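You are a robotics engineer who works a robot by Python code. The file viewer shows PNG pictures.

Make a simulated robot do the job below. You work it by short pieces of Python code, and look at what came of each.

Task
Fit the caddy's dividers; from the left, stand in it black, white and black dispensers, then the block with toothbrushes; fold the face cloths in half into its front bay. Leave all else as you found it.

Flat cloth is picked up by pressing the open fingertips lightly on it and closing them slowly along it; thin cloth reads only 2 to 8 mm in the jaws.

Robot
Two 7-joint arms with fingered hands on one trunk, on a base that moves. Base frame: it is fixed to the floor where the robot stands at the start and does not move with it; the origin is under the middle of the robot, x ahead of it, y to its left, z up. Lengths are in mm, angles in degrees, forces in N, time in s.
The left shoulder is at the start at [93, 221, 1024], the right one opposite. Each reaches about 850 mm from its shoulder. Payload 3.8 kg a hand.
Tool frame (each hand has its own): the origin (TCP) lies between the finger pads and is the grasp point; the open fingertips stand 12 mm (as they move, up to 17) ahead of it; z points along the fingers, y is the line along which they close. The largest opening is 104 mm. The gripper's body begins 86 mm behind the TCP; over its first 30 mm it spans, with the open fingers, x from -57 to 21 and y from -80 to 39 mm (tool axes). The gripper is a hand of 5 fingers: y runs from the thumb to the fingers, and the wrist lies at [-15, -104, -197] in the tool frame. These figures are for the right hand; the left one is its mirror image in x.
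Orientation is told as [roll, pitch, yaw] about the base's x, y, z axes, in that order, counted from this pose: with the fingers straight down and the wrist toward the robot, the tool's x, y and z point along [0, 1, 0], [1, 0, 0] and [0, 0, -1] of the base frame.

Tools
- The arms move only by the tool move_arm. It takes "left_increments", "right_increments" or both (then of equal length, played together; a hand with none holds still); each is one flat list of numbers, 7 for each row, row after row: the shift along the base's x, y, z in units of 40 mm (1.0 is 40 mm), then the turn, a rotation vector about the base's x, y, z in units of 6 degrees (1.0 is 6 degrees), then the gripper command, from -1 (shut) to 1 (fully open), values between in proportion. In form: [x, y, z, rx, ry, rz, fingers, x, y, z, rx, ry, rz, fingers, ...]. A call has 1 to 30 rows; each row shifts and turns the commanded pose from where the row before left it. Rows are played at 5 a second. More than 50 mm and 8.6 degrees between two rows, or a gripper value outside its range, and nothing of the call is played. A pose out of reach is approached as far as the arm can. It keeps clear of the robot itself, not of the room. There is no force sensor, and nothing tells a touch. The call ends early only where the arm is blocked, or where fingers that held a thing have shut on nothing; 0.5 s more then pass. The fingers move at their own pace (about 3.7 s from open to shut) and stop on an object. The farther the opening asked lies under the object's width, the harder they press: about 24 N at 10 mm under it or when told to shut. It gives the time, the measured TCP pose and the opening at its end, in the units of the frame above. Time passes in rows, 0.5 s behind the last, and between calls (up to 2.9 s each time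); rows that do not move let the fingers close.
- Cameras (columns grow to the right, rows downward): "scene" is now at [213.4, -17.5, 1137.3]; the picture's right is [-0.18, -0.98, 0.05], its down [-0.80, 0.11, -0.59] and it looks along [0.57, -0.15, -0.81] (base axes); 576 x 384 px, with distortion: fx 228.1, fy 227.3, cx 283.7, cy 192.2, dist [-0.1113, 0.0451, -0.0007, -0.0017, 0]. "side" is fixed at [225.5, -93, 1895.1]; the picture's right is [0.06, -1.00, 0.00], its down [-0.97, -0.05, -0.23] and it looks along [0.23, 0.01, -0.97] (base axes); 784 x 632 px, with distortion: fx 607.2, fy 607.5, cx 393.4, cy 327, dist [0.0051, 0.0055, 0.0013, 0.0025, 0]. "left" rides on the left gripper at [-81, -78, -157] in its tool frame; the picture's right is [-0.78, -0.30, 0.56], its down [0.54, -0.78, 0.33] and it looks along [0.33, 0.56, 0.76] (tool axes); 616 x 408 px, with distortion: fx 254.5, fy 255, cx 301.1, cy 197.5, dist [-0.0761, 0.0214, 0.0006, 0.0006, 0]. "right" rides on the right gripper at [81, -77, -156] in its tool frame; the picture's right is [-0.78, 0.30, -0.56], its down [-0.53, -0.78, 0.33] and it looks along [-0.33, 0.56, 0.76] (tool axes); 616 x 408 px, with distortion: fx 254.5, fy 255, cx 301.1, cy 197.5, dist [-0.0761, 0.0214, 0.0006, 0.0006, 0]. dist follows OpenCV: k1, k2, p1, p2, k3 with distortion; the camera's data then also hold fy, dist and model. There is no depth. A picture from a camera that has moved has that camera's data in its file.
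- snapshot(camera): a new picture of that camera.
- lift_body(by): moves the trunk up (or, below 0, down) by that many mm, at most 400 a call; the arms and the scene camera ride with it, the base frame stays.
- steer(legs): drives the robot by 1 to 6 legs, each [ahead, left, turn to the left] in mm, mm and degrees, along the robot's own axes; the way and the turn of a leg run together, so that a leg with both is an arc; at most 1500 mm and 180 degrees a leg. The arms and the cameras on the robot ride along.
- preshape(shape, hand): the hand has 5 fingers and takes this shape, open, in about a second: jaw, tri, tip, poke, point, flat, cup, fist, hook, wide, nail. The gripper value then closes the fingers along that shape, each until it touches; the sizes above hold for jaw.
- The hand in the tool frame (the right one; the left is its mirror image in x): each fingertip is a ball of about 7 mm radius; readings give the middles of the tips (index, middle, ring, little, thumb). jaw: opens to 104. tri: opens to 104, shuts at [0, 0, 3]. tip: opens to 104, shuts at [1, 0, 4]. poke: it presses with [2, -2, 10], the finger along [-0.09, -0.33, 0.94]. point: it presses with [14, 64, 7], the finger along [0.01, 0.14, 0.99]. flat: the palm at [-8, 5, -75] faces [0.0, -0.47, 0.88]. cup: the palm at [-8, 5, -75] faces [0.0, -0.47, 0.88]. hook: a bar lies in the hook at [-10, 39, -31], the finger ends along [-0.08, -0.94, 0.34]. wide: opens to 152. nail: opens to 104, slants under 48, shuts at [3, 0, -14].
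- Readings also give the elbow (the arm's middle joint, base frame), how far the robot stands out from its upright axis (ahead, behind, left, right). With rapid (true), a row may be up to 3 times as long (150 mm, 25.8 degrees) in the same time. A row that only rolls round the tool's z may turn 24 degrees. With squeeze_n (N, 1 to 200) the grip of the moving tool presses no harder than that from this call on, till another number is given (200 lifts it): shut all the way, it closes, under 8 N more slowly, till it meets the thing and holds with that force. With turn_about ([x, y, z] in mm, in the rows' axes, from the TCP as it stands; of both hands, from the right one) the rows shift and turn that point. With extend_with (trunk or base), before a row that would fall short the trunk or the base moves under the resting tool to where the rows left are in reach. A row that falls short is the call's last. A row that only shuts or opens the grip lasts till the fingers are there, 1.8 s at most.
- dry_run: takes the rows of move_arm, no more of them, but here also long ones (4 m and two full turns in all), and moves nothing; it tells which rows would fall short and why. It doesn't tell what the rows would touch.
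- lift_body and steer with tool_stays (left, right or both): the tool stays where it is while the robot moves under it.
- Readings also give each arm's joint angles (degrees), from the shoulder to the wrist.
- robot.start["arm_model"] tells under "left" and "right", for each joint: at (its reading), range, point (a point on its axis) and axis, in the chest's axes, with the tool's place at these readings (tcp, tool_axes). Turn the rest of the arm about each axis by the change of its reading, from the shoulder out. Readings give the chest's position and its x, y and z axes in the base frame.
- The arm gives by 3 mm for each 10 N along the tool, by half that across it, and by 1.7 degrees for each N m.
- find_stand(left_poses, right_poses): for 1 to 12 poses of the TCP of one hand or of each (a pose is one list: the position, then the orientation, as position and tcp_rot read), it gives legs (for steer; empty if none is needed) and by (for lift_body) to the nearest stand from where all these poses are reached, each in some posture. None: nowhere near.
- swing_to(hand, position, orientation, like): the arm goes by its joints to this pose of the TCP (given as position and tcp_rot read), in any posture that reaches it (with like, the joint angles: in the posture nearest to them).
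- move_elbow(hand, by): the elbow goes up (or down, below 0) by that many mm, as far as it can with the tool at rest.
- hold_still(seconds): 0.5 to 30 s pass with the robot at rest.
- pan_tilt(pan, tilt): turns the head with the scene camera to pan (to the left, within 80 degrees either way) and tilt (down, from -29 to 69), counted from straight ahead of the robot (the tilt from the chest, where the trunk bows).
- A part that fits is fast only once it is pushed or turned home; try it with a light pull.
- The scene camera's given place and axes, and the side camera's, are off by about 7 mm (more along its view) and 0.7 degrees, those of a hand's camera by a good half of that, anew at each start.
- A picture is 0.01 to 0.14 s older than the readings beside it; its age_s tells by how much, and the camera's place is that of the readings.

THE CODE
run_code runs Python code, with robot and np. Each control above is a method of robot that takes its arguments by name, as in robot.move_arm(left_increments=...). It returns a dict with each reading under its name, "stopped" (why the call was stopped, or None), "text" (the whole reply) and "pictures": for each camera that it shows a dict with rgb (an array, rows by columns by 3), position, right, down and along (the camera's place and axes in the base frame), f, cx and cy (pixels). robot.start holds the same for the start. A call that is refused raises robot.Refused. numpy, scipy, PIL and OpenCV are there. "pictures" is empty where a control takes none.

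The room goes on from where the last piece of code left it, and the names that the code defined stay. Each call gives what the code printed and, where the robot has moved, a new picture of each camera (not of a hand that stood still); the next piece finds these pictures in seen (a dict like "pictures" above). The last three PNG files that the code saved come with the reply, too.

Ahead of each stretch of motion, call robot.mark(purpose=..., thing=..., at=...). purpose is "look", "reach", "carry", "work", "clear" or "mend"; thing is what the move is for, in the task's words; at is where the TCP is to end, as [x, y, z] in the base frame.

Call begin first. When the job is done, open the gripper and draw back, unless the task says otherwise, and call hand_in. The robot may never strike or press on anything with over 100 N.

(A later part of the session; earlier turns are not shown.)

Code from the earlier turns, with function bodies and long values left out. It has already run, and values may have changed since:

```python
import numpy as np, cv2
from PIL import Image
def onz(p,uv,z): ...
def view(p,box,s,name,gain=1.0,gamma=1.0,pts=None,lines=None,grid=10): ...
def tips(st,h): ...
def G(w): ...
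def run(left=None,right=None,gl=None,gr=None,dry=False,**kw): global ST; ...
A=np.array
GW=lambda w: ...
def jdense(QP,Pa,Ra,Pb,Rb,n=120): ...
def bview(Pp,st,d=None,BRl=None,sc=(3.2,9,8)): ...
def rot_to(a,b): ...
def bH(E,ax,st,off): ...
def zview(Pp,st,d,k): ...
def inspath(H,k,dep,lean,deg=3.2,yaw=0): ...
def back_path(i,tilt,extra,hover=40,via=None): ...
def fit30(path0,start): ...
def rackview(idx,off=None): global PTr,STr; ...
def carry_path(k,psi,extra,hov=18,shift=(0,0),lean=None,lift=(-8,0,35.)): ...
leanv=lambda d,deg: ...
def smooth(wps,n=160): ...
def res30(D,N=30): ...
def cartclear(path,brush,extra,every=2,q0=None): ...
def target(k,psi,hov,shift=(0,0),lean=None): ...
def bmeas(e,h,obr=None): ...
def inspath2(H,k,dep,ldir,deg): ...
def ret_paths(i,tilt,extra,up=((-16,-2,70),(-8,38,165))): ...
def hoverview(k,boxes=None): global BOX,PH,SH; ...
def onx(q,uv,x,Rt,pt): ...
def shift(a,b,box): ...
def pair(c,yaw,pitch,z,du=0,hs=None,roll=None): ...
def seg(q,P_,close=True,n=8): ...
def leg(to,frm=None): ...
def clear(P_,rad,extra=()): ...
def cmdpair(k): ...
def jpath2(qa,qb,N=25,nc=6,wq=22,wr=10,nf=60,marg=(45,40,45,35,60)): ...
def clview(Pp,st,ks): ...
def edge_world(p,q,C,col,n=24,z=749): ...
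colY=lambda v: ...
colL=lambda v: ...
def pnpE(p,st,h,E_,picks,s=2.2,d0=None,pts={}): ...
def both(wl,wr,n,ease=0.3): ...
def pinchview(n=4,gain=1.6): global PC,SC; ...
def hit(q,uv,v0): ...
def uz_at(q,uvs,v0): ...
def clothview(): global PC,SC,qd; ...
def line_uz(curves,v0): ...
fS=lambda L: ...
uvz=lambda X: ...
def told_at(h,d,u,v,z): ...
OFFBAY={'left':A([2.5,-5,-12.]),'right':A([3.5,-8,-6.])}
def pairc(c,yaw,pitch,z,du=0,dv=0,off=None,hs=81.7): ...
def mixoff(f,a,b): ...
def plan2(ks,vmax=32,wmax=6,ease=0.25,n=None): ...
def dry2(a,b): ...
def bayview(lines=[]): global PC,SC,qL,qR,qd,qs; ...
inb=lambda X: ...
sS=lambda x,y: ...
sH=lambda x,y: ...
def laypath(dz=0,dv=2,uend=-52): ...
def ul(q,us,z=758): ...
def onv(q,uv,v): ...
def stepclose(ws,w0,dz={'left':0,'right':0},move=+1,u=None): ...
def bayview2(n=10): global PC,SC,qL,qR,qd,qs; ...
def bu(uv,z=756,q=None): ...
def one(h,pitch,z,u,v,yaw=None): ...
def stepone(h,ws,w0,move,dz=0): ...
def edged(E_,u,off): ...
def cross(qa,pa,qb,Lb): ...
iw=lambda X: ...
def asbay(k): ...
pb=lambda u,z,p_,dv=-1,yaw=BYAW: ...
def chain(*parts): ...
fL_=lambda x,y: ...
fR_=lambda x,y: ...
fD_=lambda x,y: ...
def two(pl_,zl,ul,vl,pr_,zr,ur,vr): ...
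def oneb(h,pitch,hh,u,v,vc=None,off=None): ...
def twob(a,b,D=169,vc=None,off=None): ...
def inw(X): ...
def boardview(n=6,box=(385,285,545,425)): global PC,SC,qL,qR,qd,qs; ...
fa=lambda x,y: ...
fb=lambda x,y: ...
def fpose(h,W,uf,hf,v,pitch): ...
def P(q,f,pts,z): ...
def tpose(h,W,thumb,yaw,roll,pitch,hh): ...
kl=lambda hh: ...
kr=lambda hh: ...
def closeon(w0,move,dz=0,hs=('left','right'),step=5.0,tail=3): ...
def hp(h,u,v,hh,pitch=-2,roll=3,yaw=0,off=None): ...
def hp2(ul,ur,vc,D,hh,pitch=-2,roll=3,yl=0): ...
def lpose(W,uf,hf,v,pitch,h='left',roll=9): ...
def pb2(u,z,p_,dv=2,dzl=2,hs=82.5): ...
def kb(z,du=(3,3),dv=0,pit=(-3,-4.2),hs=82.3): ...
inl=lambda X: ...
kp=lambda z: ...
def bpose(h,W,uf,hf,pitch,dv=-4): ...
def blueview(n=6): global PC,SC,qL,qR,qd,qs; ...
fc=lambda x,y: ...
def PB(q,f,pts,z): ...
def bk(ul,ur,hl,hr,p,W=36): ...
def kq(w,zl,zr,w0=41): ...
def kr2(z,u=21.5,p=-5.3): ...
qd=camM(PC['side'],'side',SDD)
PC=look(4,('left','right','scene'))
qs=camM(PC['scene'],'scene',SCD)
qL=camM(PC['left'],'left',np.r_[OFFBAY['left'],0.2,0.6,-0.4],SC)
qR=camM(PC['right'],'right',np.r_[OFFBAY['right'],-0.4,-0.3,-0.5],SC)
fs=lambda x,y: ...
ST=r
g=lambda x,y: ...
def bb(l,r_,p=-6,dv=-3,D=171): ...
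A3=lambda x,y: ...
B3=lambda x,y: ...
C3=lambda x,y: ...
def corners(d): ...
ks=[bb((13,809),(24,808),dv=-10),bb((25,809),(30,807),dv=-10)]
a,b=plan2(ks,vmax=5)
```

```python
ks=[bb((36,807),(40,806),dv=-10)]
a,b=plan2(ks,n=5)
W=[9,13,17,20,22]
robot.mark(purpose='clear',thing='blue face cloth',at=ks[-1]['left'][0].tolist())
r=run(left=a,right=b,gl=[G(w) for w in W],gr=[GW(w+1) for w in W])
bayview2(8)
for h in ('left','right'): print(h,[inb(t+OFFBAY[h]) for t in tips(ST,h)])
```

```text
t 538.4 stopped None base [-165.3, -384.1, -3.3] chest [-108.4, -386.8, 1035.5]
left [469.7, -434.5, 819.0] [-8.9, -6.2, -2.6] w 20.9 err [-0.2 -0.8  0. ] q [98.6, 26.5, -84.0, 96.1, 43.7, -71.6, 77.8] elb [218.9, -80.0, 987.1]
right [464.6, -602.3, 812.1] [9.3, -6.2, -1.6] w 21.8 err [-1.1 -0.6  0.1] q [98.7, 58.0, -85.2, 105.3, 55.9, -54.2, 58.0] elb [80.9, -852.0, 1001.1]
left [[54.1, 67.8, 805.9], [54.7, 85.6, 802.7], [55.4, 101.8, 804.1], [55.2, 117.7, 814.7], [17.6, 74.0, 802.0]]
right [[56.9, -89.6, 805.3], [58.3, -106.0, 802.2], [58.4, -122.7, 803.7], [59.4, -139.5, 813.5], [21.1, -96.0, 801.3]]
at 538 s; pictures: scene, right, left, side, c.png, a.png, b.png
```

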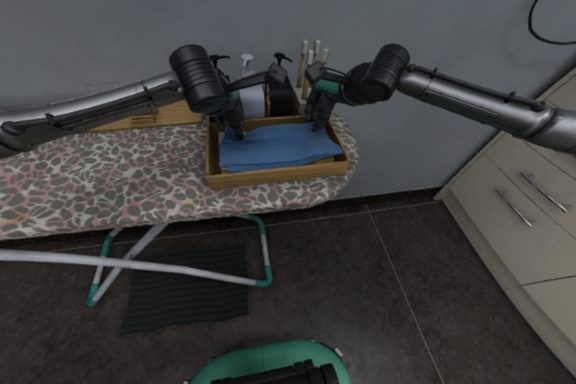

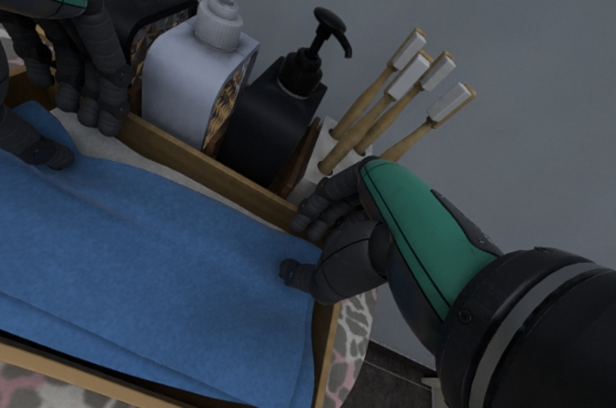

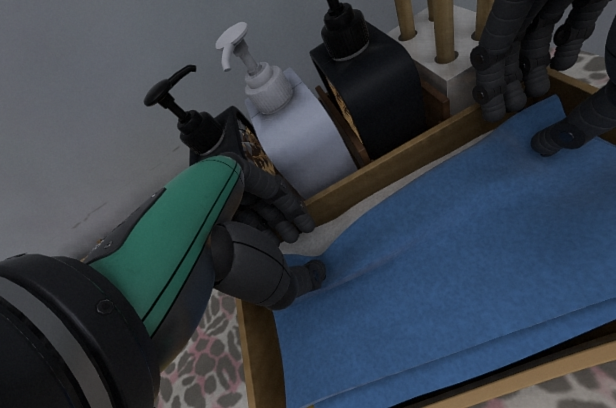

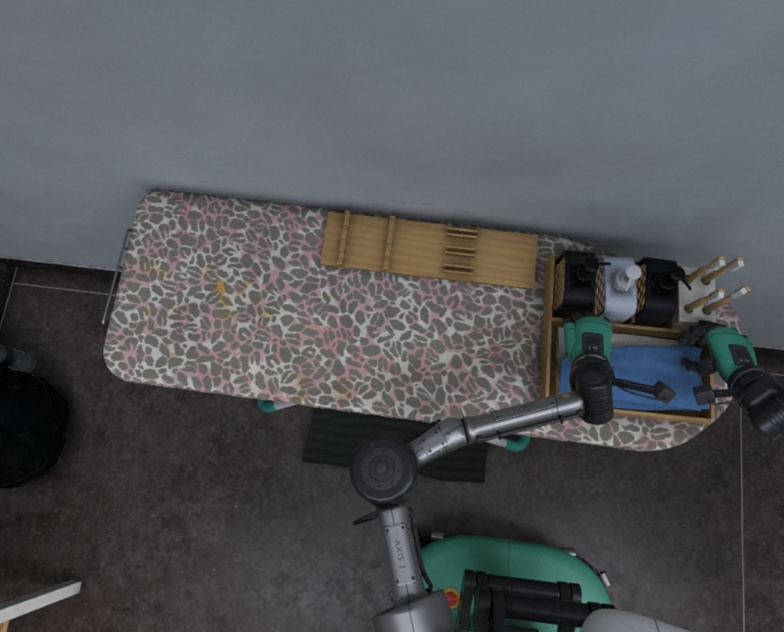

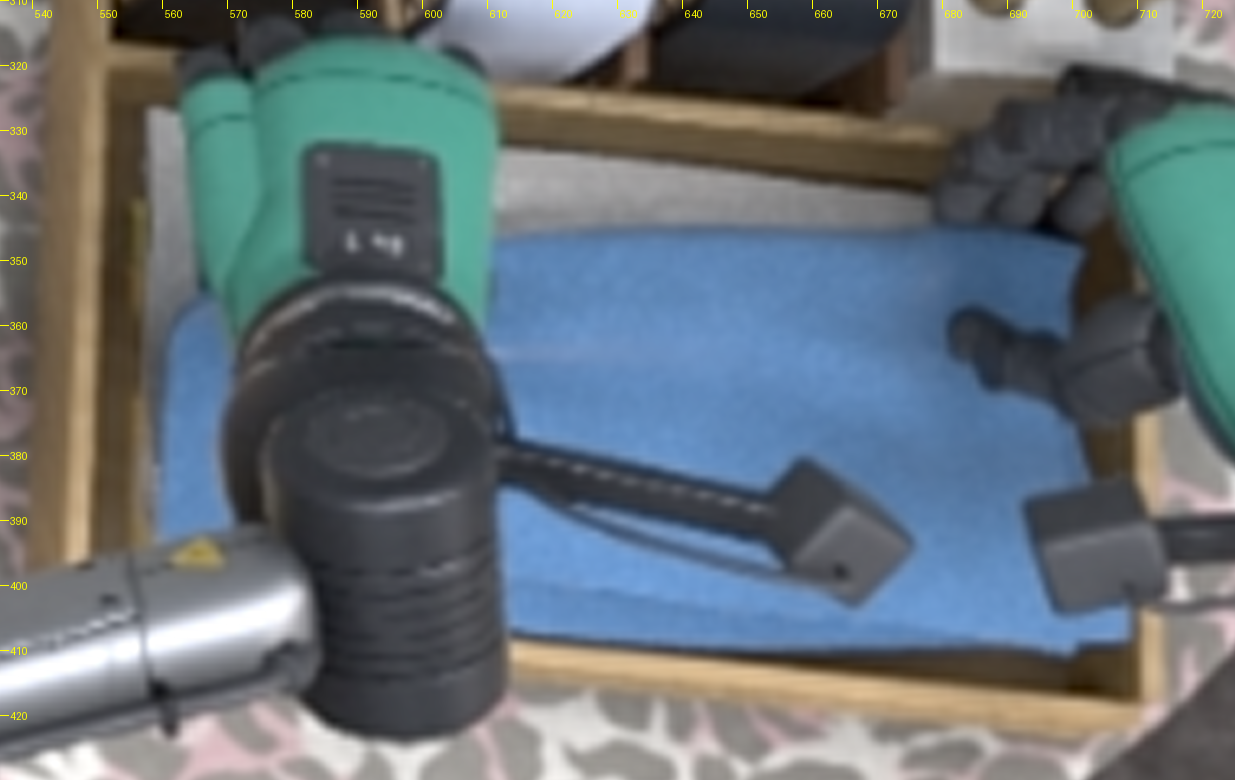

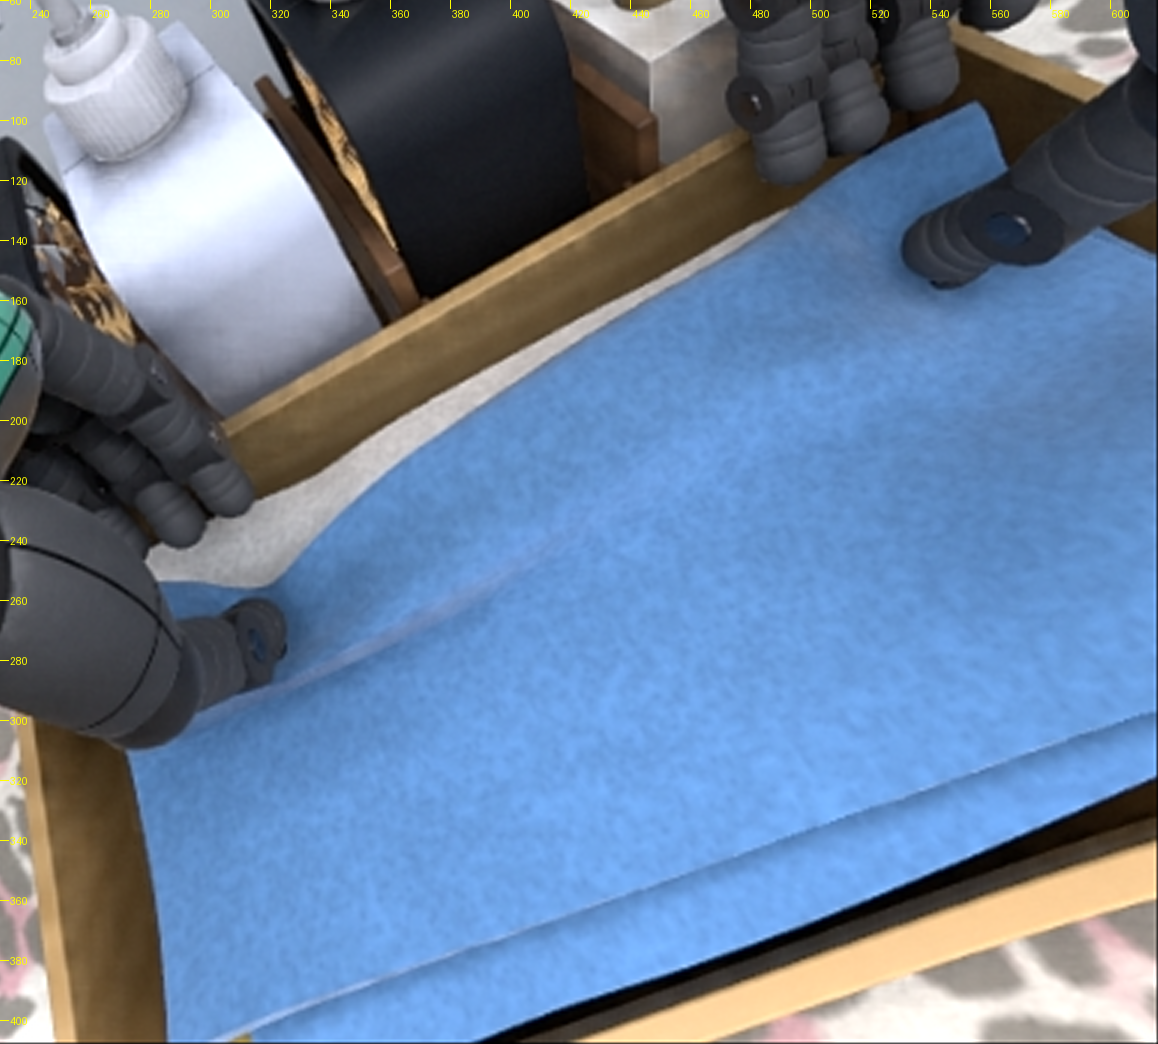

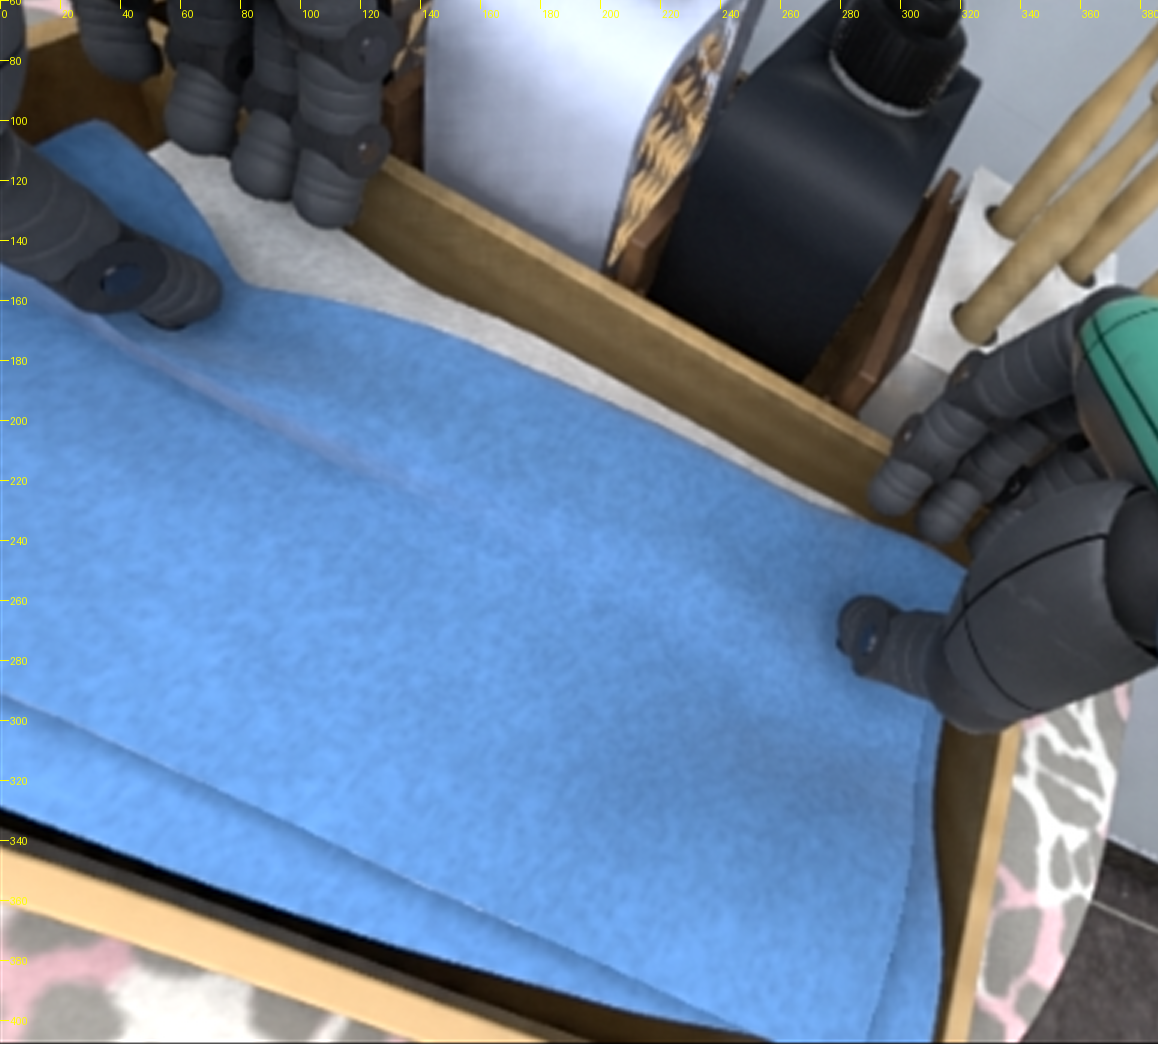

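```python
ks=[bb((37,820),(39,820),dv=-10),bb((26,845),(26,848),dv=-10)]
a,b=plan2(ks,vmax=14)
print(len(a))
robot.mark(purpose='clear',thing='blue face cloth',at=ks[-1]['left'][0].tolist())
r=run(left=a,right=b)
bayview2(8)
```

```text
5
t 539.8 stopped None base [-165.3, -384.1, -3.3] chest [-108.1, -386.7, 1034.8]
left [460.1, -434.1, 857.4] [-8.9, -6.2, -2.6] w 21.2 err [ 0.2 -0.8  0.4] q [101.3, 27.0, -81.1, 98.7, 46.9, -75.9, 76.8] elb [219.9, -76.7, 1001.0]
right [451.1, -602.1, 854.0] [9.3, -6.3, -1.7] w 21.8 err [-0.6 -1.   0. ] q [103.8, 60.3, -84.4, 109.0, 60.4, -58.6, 57.2] elb [72.9, -857.9, 1017.0]
at 540 s; pictures: scene, right, left, side, c.png, a.png, b.png
```

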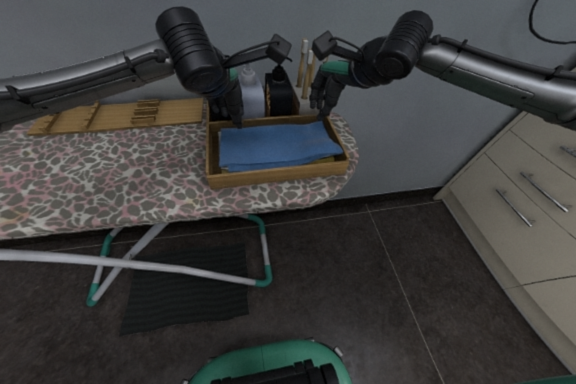

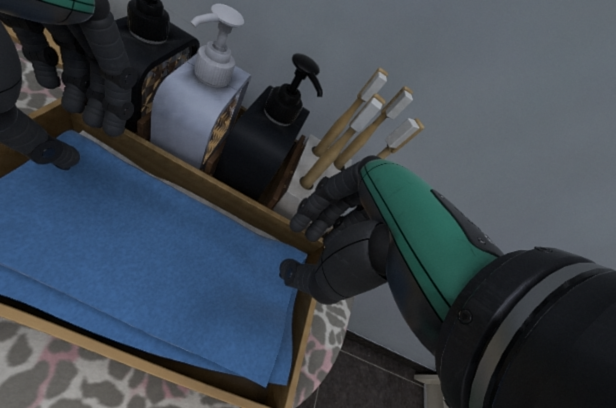

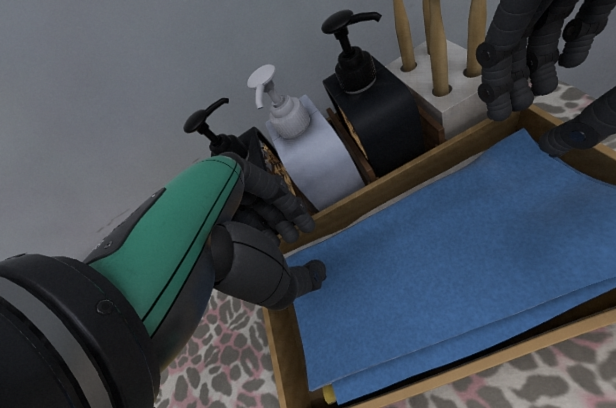

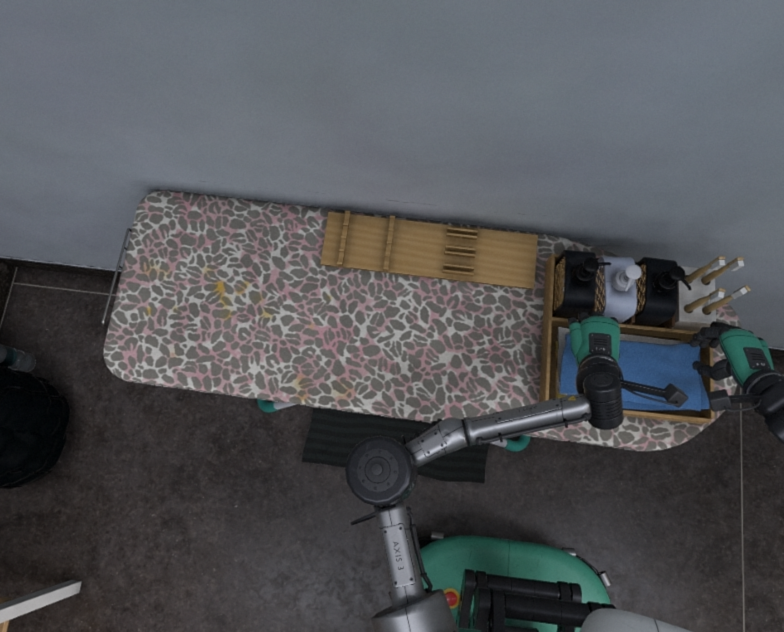

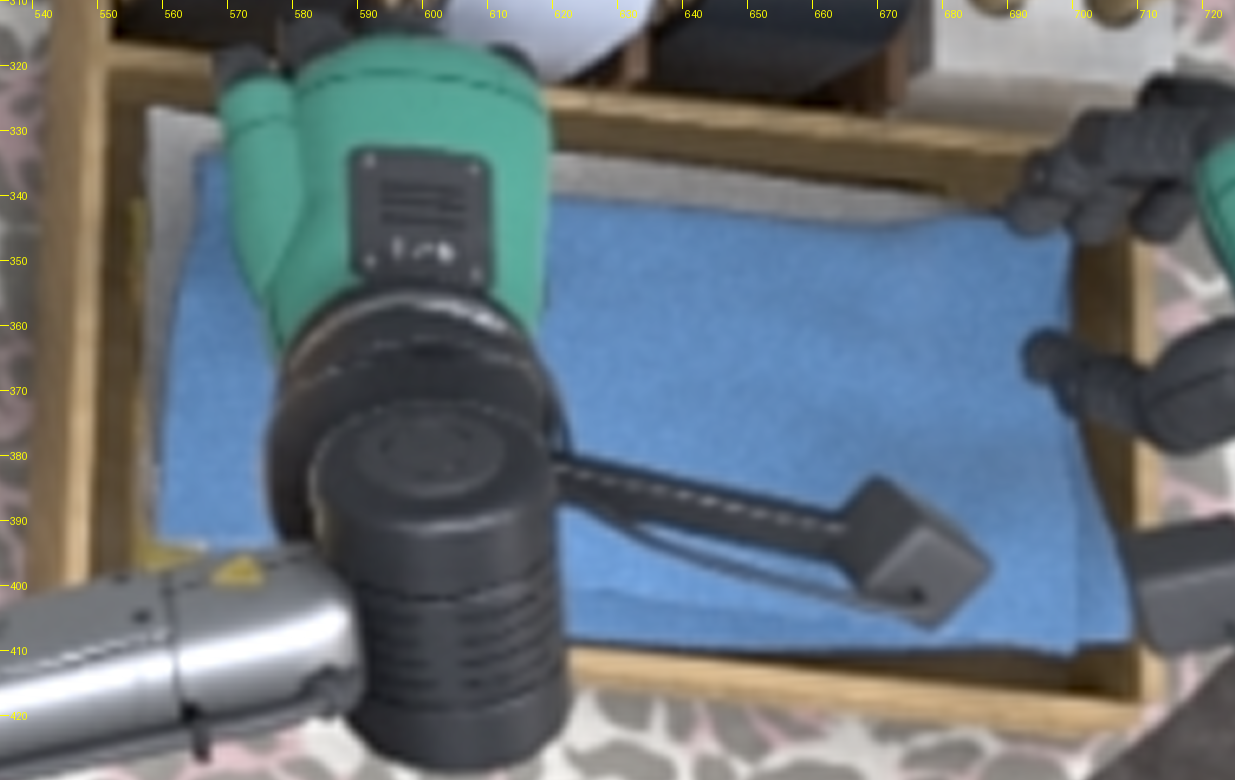

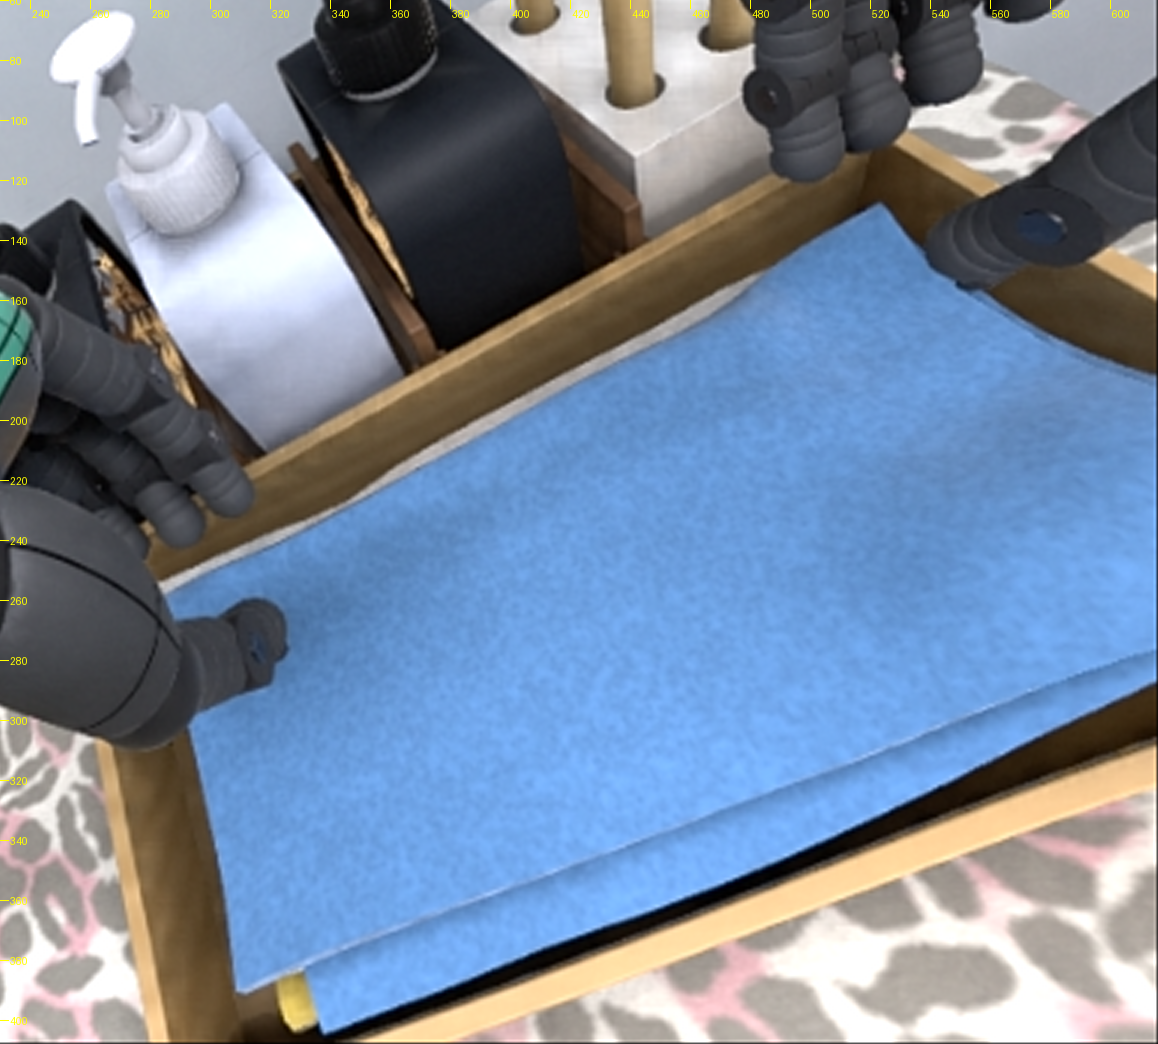

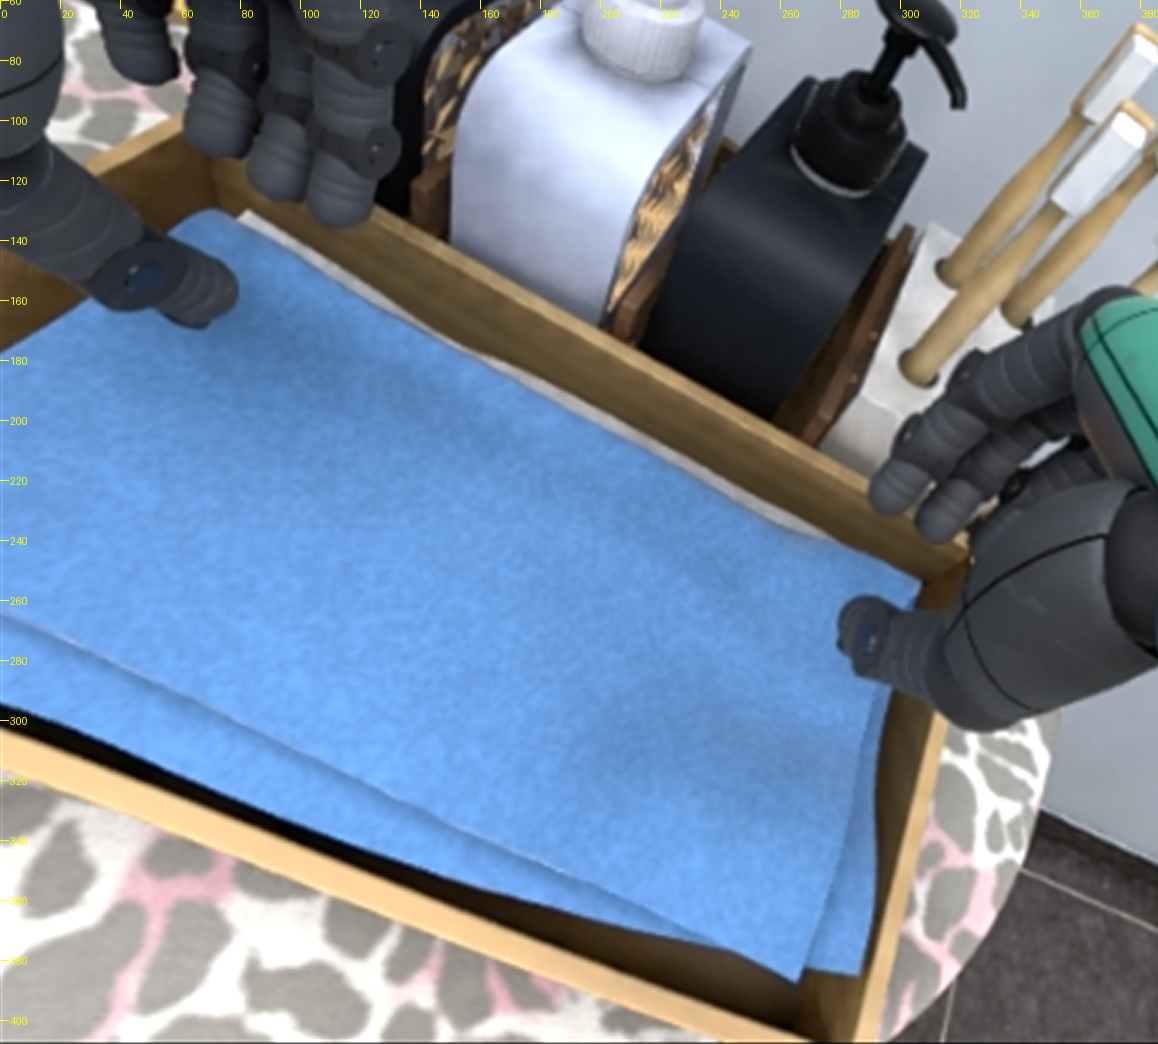

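```python
ks=[bb((-40,880),(-40,882),dv=-10,D=200),bb((-185,930),(-185,930),dv=0,D=300)]
a,b=plan2(ks,vmax=26)
n=len(a); print(n)
gl=[G(21)]+list(np.linspace(G(30),1,n-1)); gr=[GW(22)]+list(np.linspace(GW(30),1,n-1))
run(left=a,right=b,gl=gl,gr=gr,dry=True)
```

```text
13
right hand would fall short: row 11, 12 (row 11: joint 4 at its end (1 is at the shoulder); short by 17.0 mm and 0.0 degrees; the last pose is in reach with the trunk moved by -100.0 mm; with extend_with the robot looks for a place from which the rows are in reach)
left fingertips at the last pose, as now bent (base frame): [[270.0, -358.0, 941.0], [271.0, -341.0, 939.0], [272.0, -324.0, 940.0], [273.0, -308.0, 950.0], [233.0, -350.0, 937.0]]
right fingertips at the last pose, as now bent (base frame): [[256.0, -642.0, 935.0], [257.0, -659.0, 932.0], [256.0, -676.0, 934.0], [257.0, -692.0, 943.0], [219.0, -647.0, 931.0]]
at 540 s; pictures: scene, side
```

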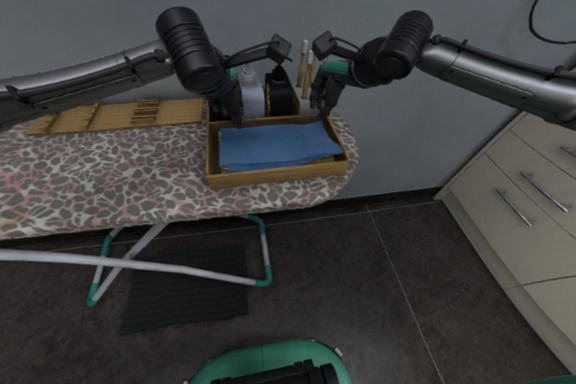

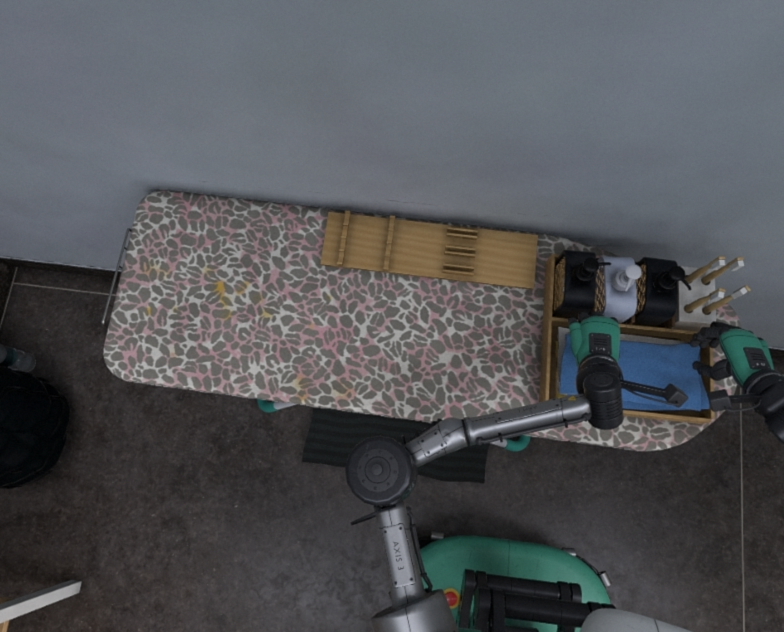

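```python
for uu,D_,dv_ in ((-160,360,-20),(-150,360,-25),(-140,380,-30)):
    ks=[bb((-40,880),(-40,882),dv=-12,D=215),bb((uu-15,925),(uu,925),dv=dv_,D=D_)]
    a,b=plan2(ks,vmax=26)
    n=len(a); print(uu,n)
    gl=[G(21)]+list(np.linspace(G(30),1,n-1)); gr=[GW(22)]+list(np.linspace(GW(30),1,n-1))
    r=run(left=a,right=b,gl=gl,gr=gr,dry=True)
    if 'fall short' not in r['text']: break
```

```text
-160 13
every row is in reach
left fingertips at the last pose, as now bent (base frame): [[280.0, -348.0, 936.0], [281.0, -332.0, 934.0], [282.0, -314.0, 935.0], [283.0, -299.0, 945.0], [243.0, -341.0, 932.0]]
right fingertips at the last pose, as now bent (base frame): [[279.0, -693.0, 930.0], [280.0, -710.0, 927.0], [279.0, -727.0, 928.0], [280.0, -743.0, 938.0], [242.0, -698.0, 926.0]]
at 540 s; pictures: scene, side
```

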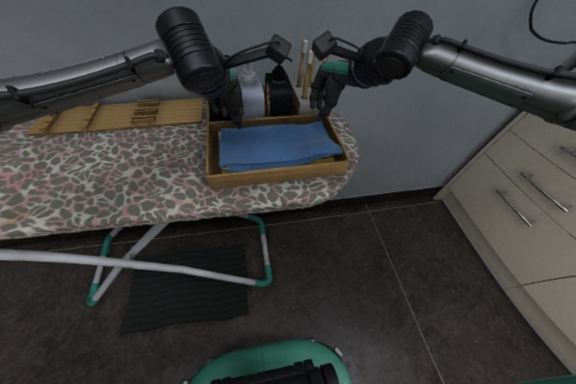

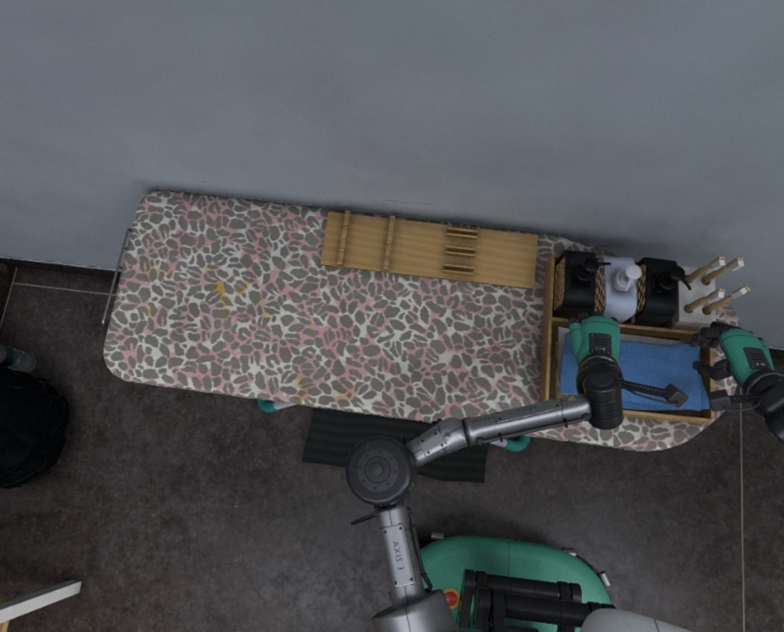

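```python
robot.mark(purpose='clear',thing='caddy',at=ks[-1]['left'][0].tolist())
r=run(left=a,right=b,gl=gl,gr=gr)
bayview2(10)
view(qd,(525,235,765,435),5,'c.png',gain=1.5,gamma=0.8,grid=10)
view(qs,(185,35,375,200),6,'a.png',gain=2.2,gamma=0.85,grid=10)
```

```text
t 542.9 stopped None base [-165.3, -384.1, -3.3] chest [-108.3, -386.7, 1035.2]
left [262.9, -341.1, 937.9] [-8.9, -6.1, -2.6] w 95.8 err [ 0.3 -0.5  0.9] q [108.3, 50.9, -68.5, 143.8, 64.8, -95.8, 91.1] elb [159.2, 28.9, 1039.1]
right [260.4, -698.1, 930.9] [9.4, -6.4, -1.8] w 123.8 err [-1.1 -0.5 -0.1] q [114.1, 104.3, -77.0, 140.4, 84.9, -63.8, 41.2] elb [-144.1, -897.0, 1025.0]
at 549 s; pictures: scene, right, left, side, b.png, c.png, a.png
```

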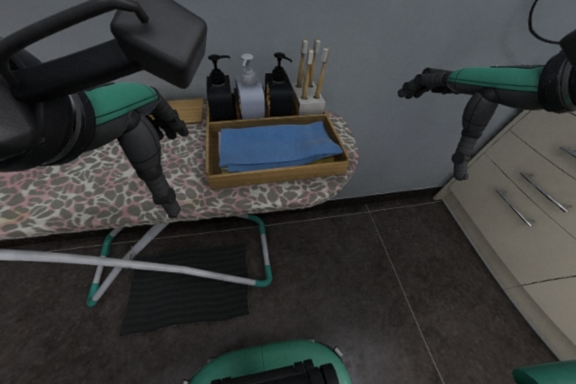

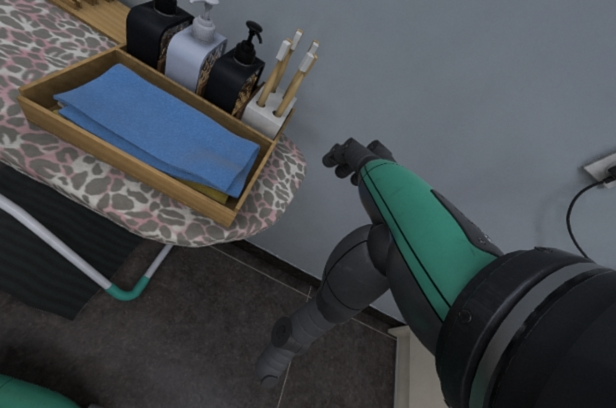

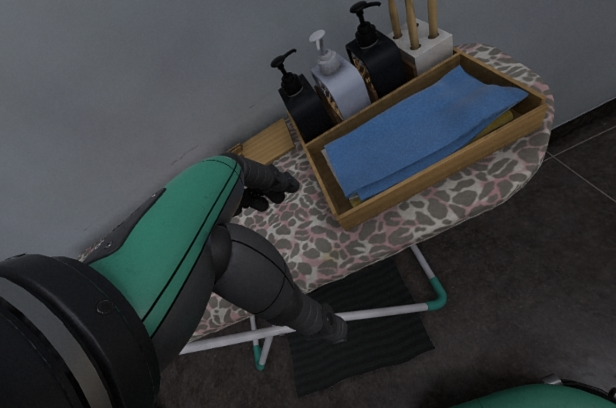

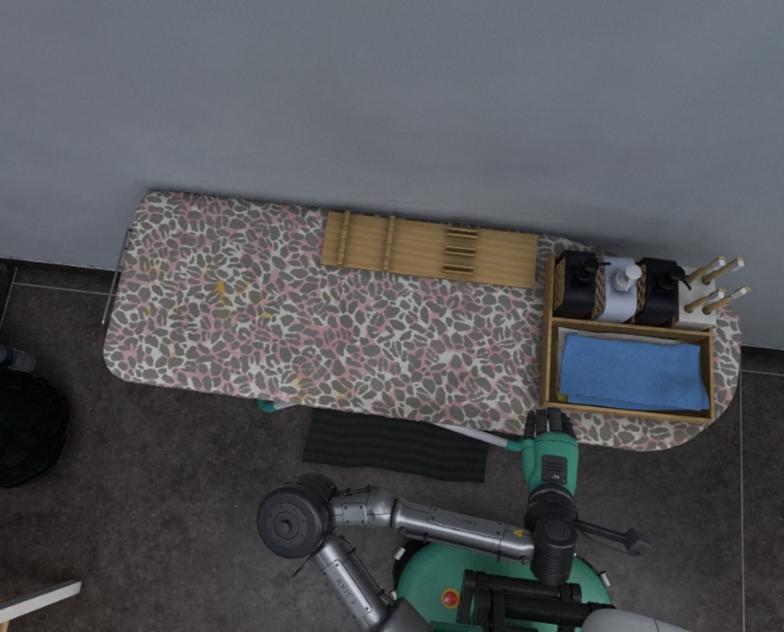

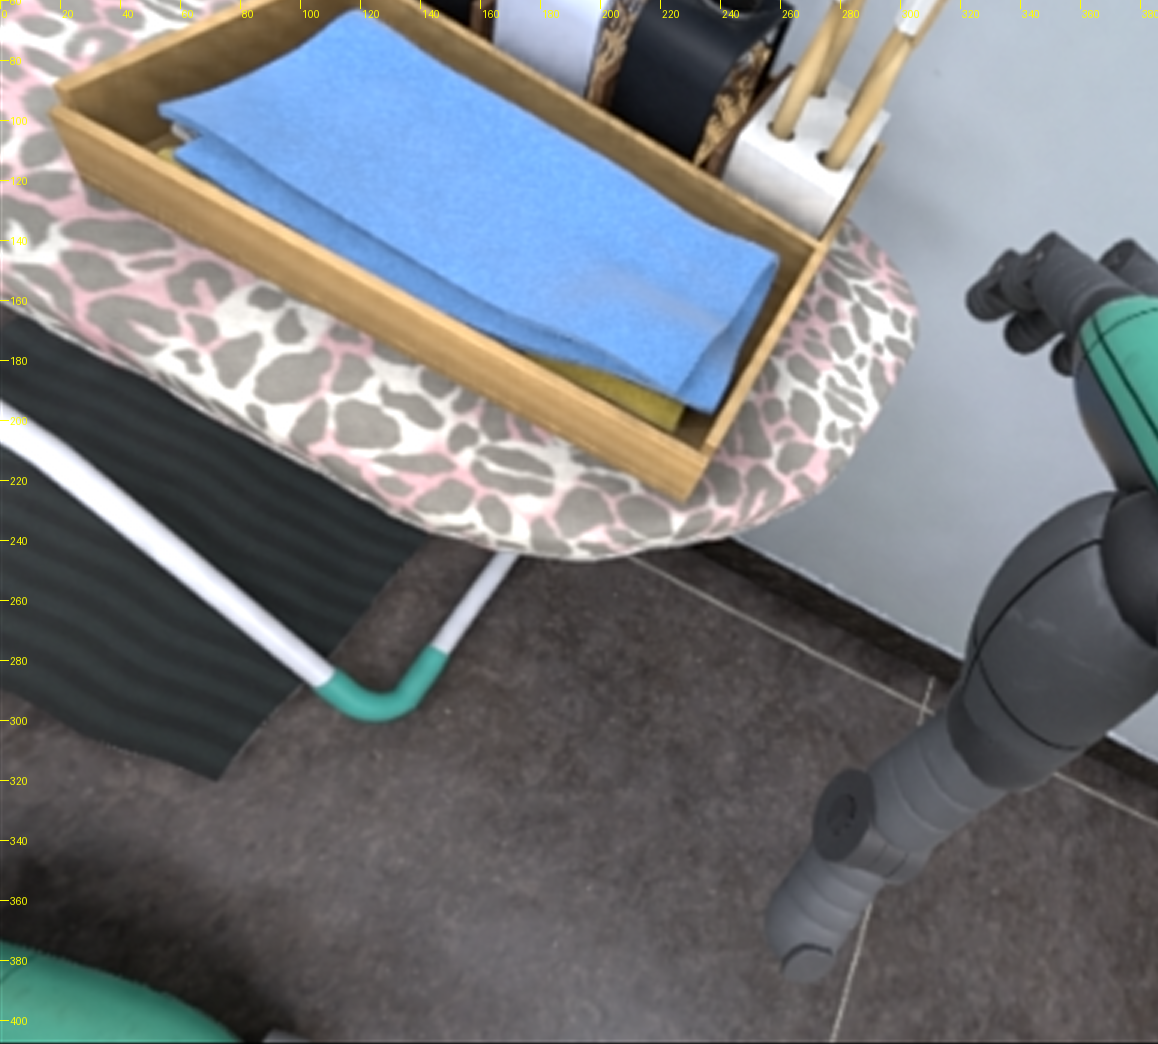

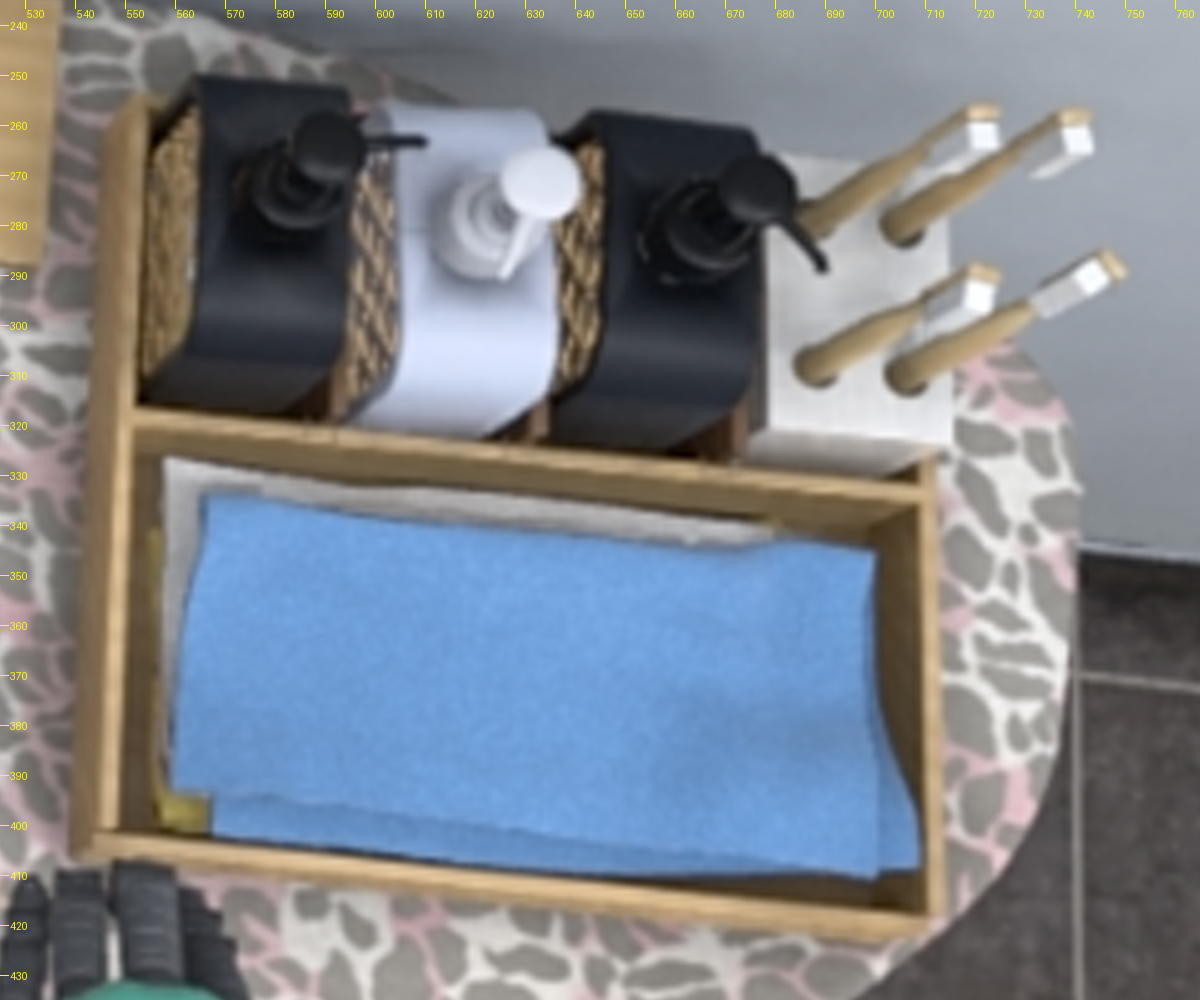

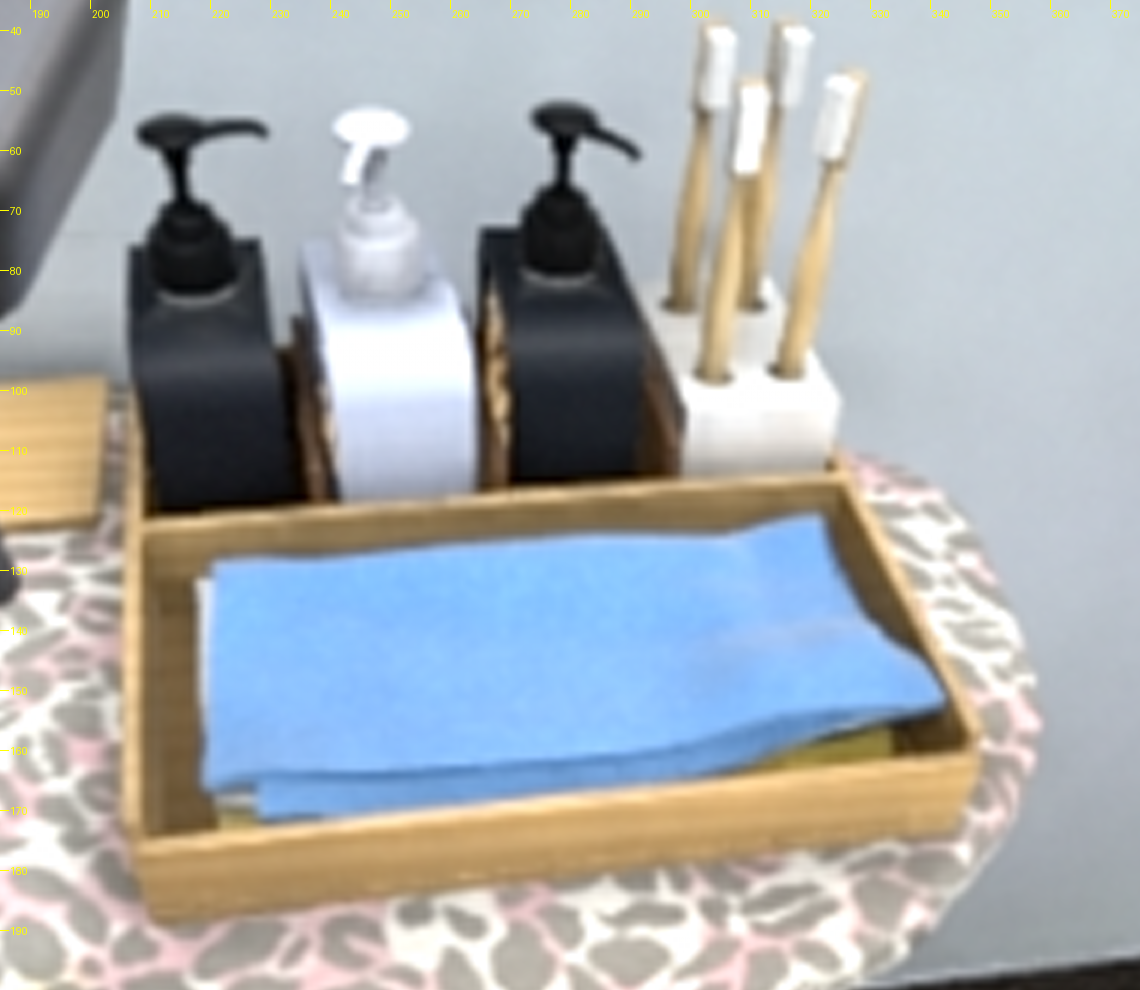

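```python
Cq=lambda x,y:(525+x/5,235+y/5); Sq=lambda x,y:(185+x/6,35+y/6)
corners({'topL':[(qd,Cq(168,790)),(qs,Sq(203,790)),(qR,B3(160,108))],'botL':[(qd,Cq(212,834)),(qs,Sq(258,817)),(qR,B3(174,153))],
 'topR':[(qd,Cq(878,880)),(qR,B3(676,392))],'botR':[(qd,Cq(920,866)),(qR,B3(712,412))],'foldL':[(qd,Cq(205,493)),(qs,Sq(214,562)),(qR,B3(352,12))],'foldR':[(qd,Cq(875,550)),(qs,Sq(820,516)),(qR,B3(778,258))]})
s0=robot.start['pictures']['side']['rgb']; s1=PC['side']['rgb']
Image.fromarray(np.clip(np.vstack([s0,s1]).astype(float)*1.4,0,255).astype(np.uint8)).save('a.png')
```

```text
topL [-57.1, 124.1, 785.9] [array([ 0.1, -0.7]), array([ 0.1, -0.8]), array([-2. ,  1.4])]
botL [-70.8, 106.5, 783.1] [array([ 0.3, -0.9]), array([ 0.1, -0.3]), array([-2.,  1.])]
topR [-67.0, -122.0, 806.3] [array([ 0.5, -0.3]), array([-0.7,  0.3])]
botR [-59.9, -140.3, 797.6] [array([-0.,  0.]), array([ 0.1, -0. ])]
foldL [51.2, 116.9, 793.6] [array([0. , 0.5]), array([-0.4,  0.2]), array([ 1.2, -0.3])]
foldR [55.6, -129.7, 792.1] [array([0.4, 0.3]), array([-0.7, -0.3]), array([0.3, 0.6])]
at 549 s; pictures: a.png
```

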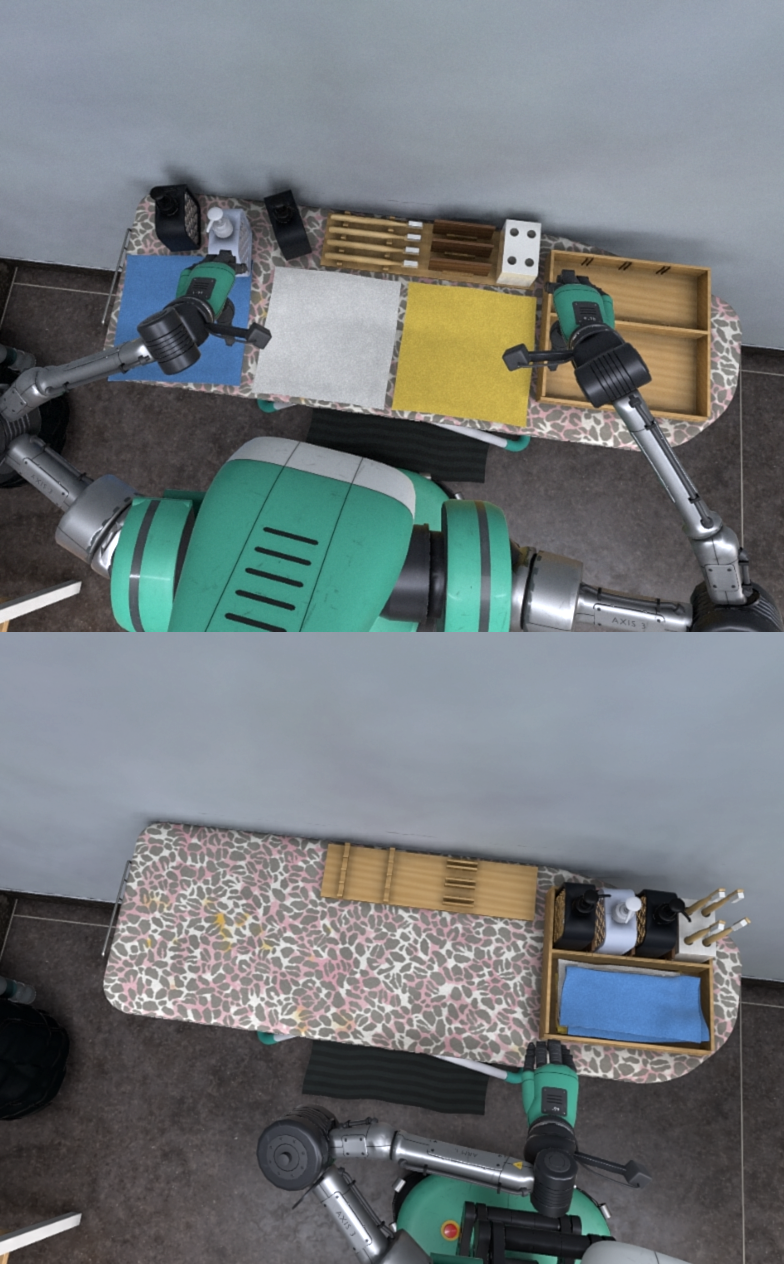

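Request:
hand_in()

```text
Handed in.
```

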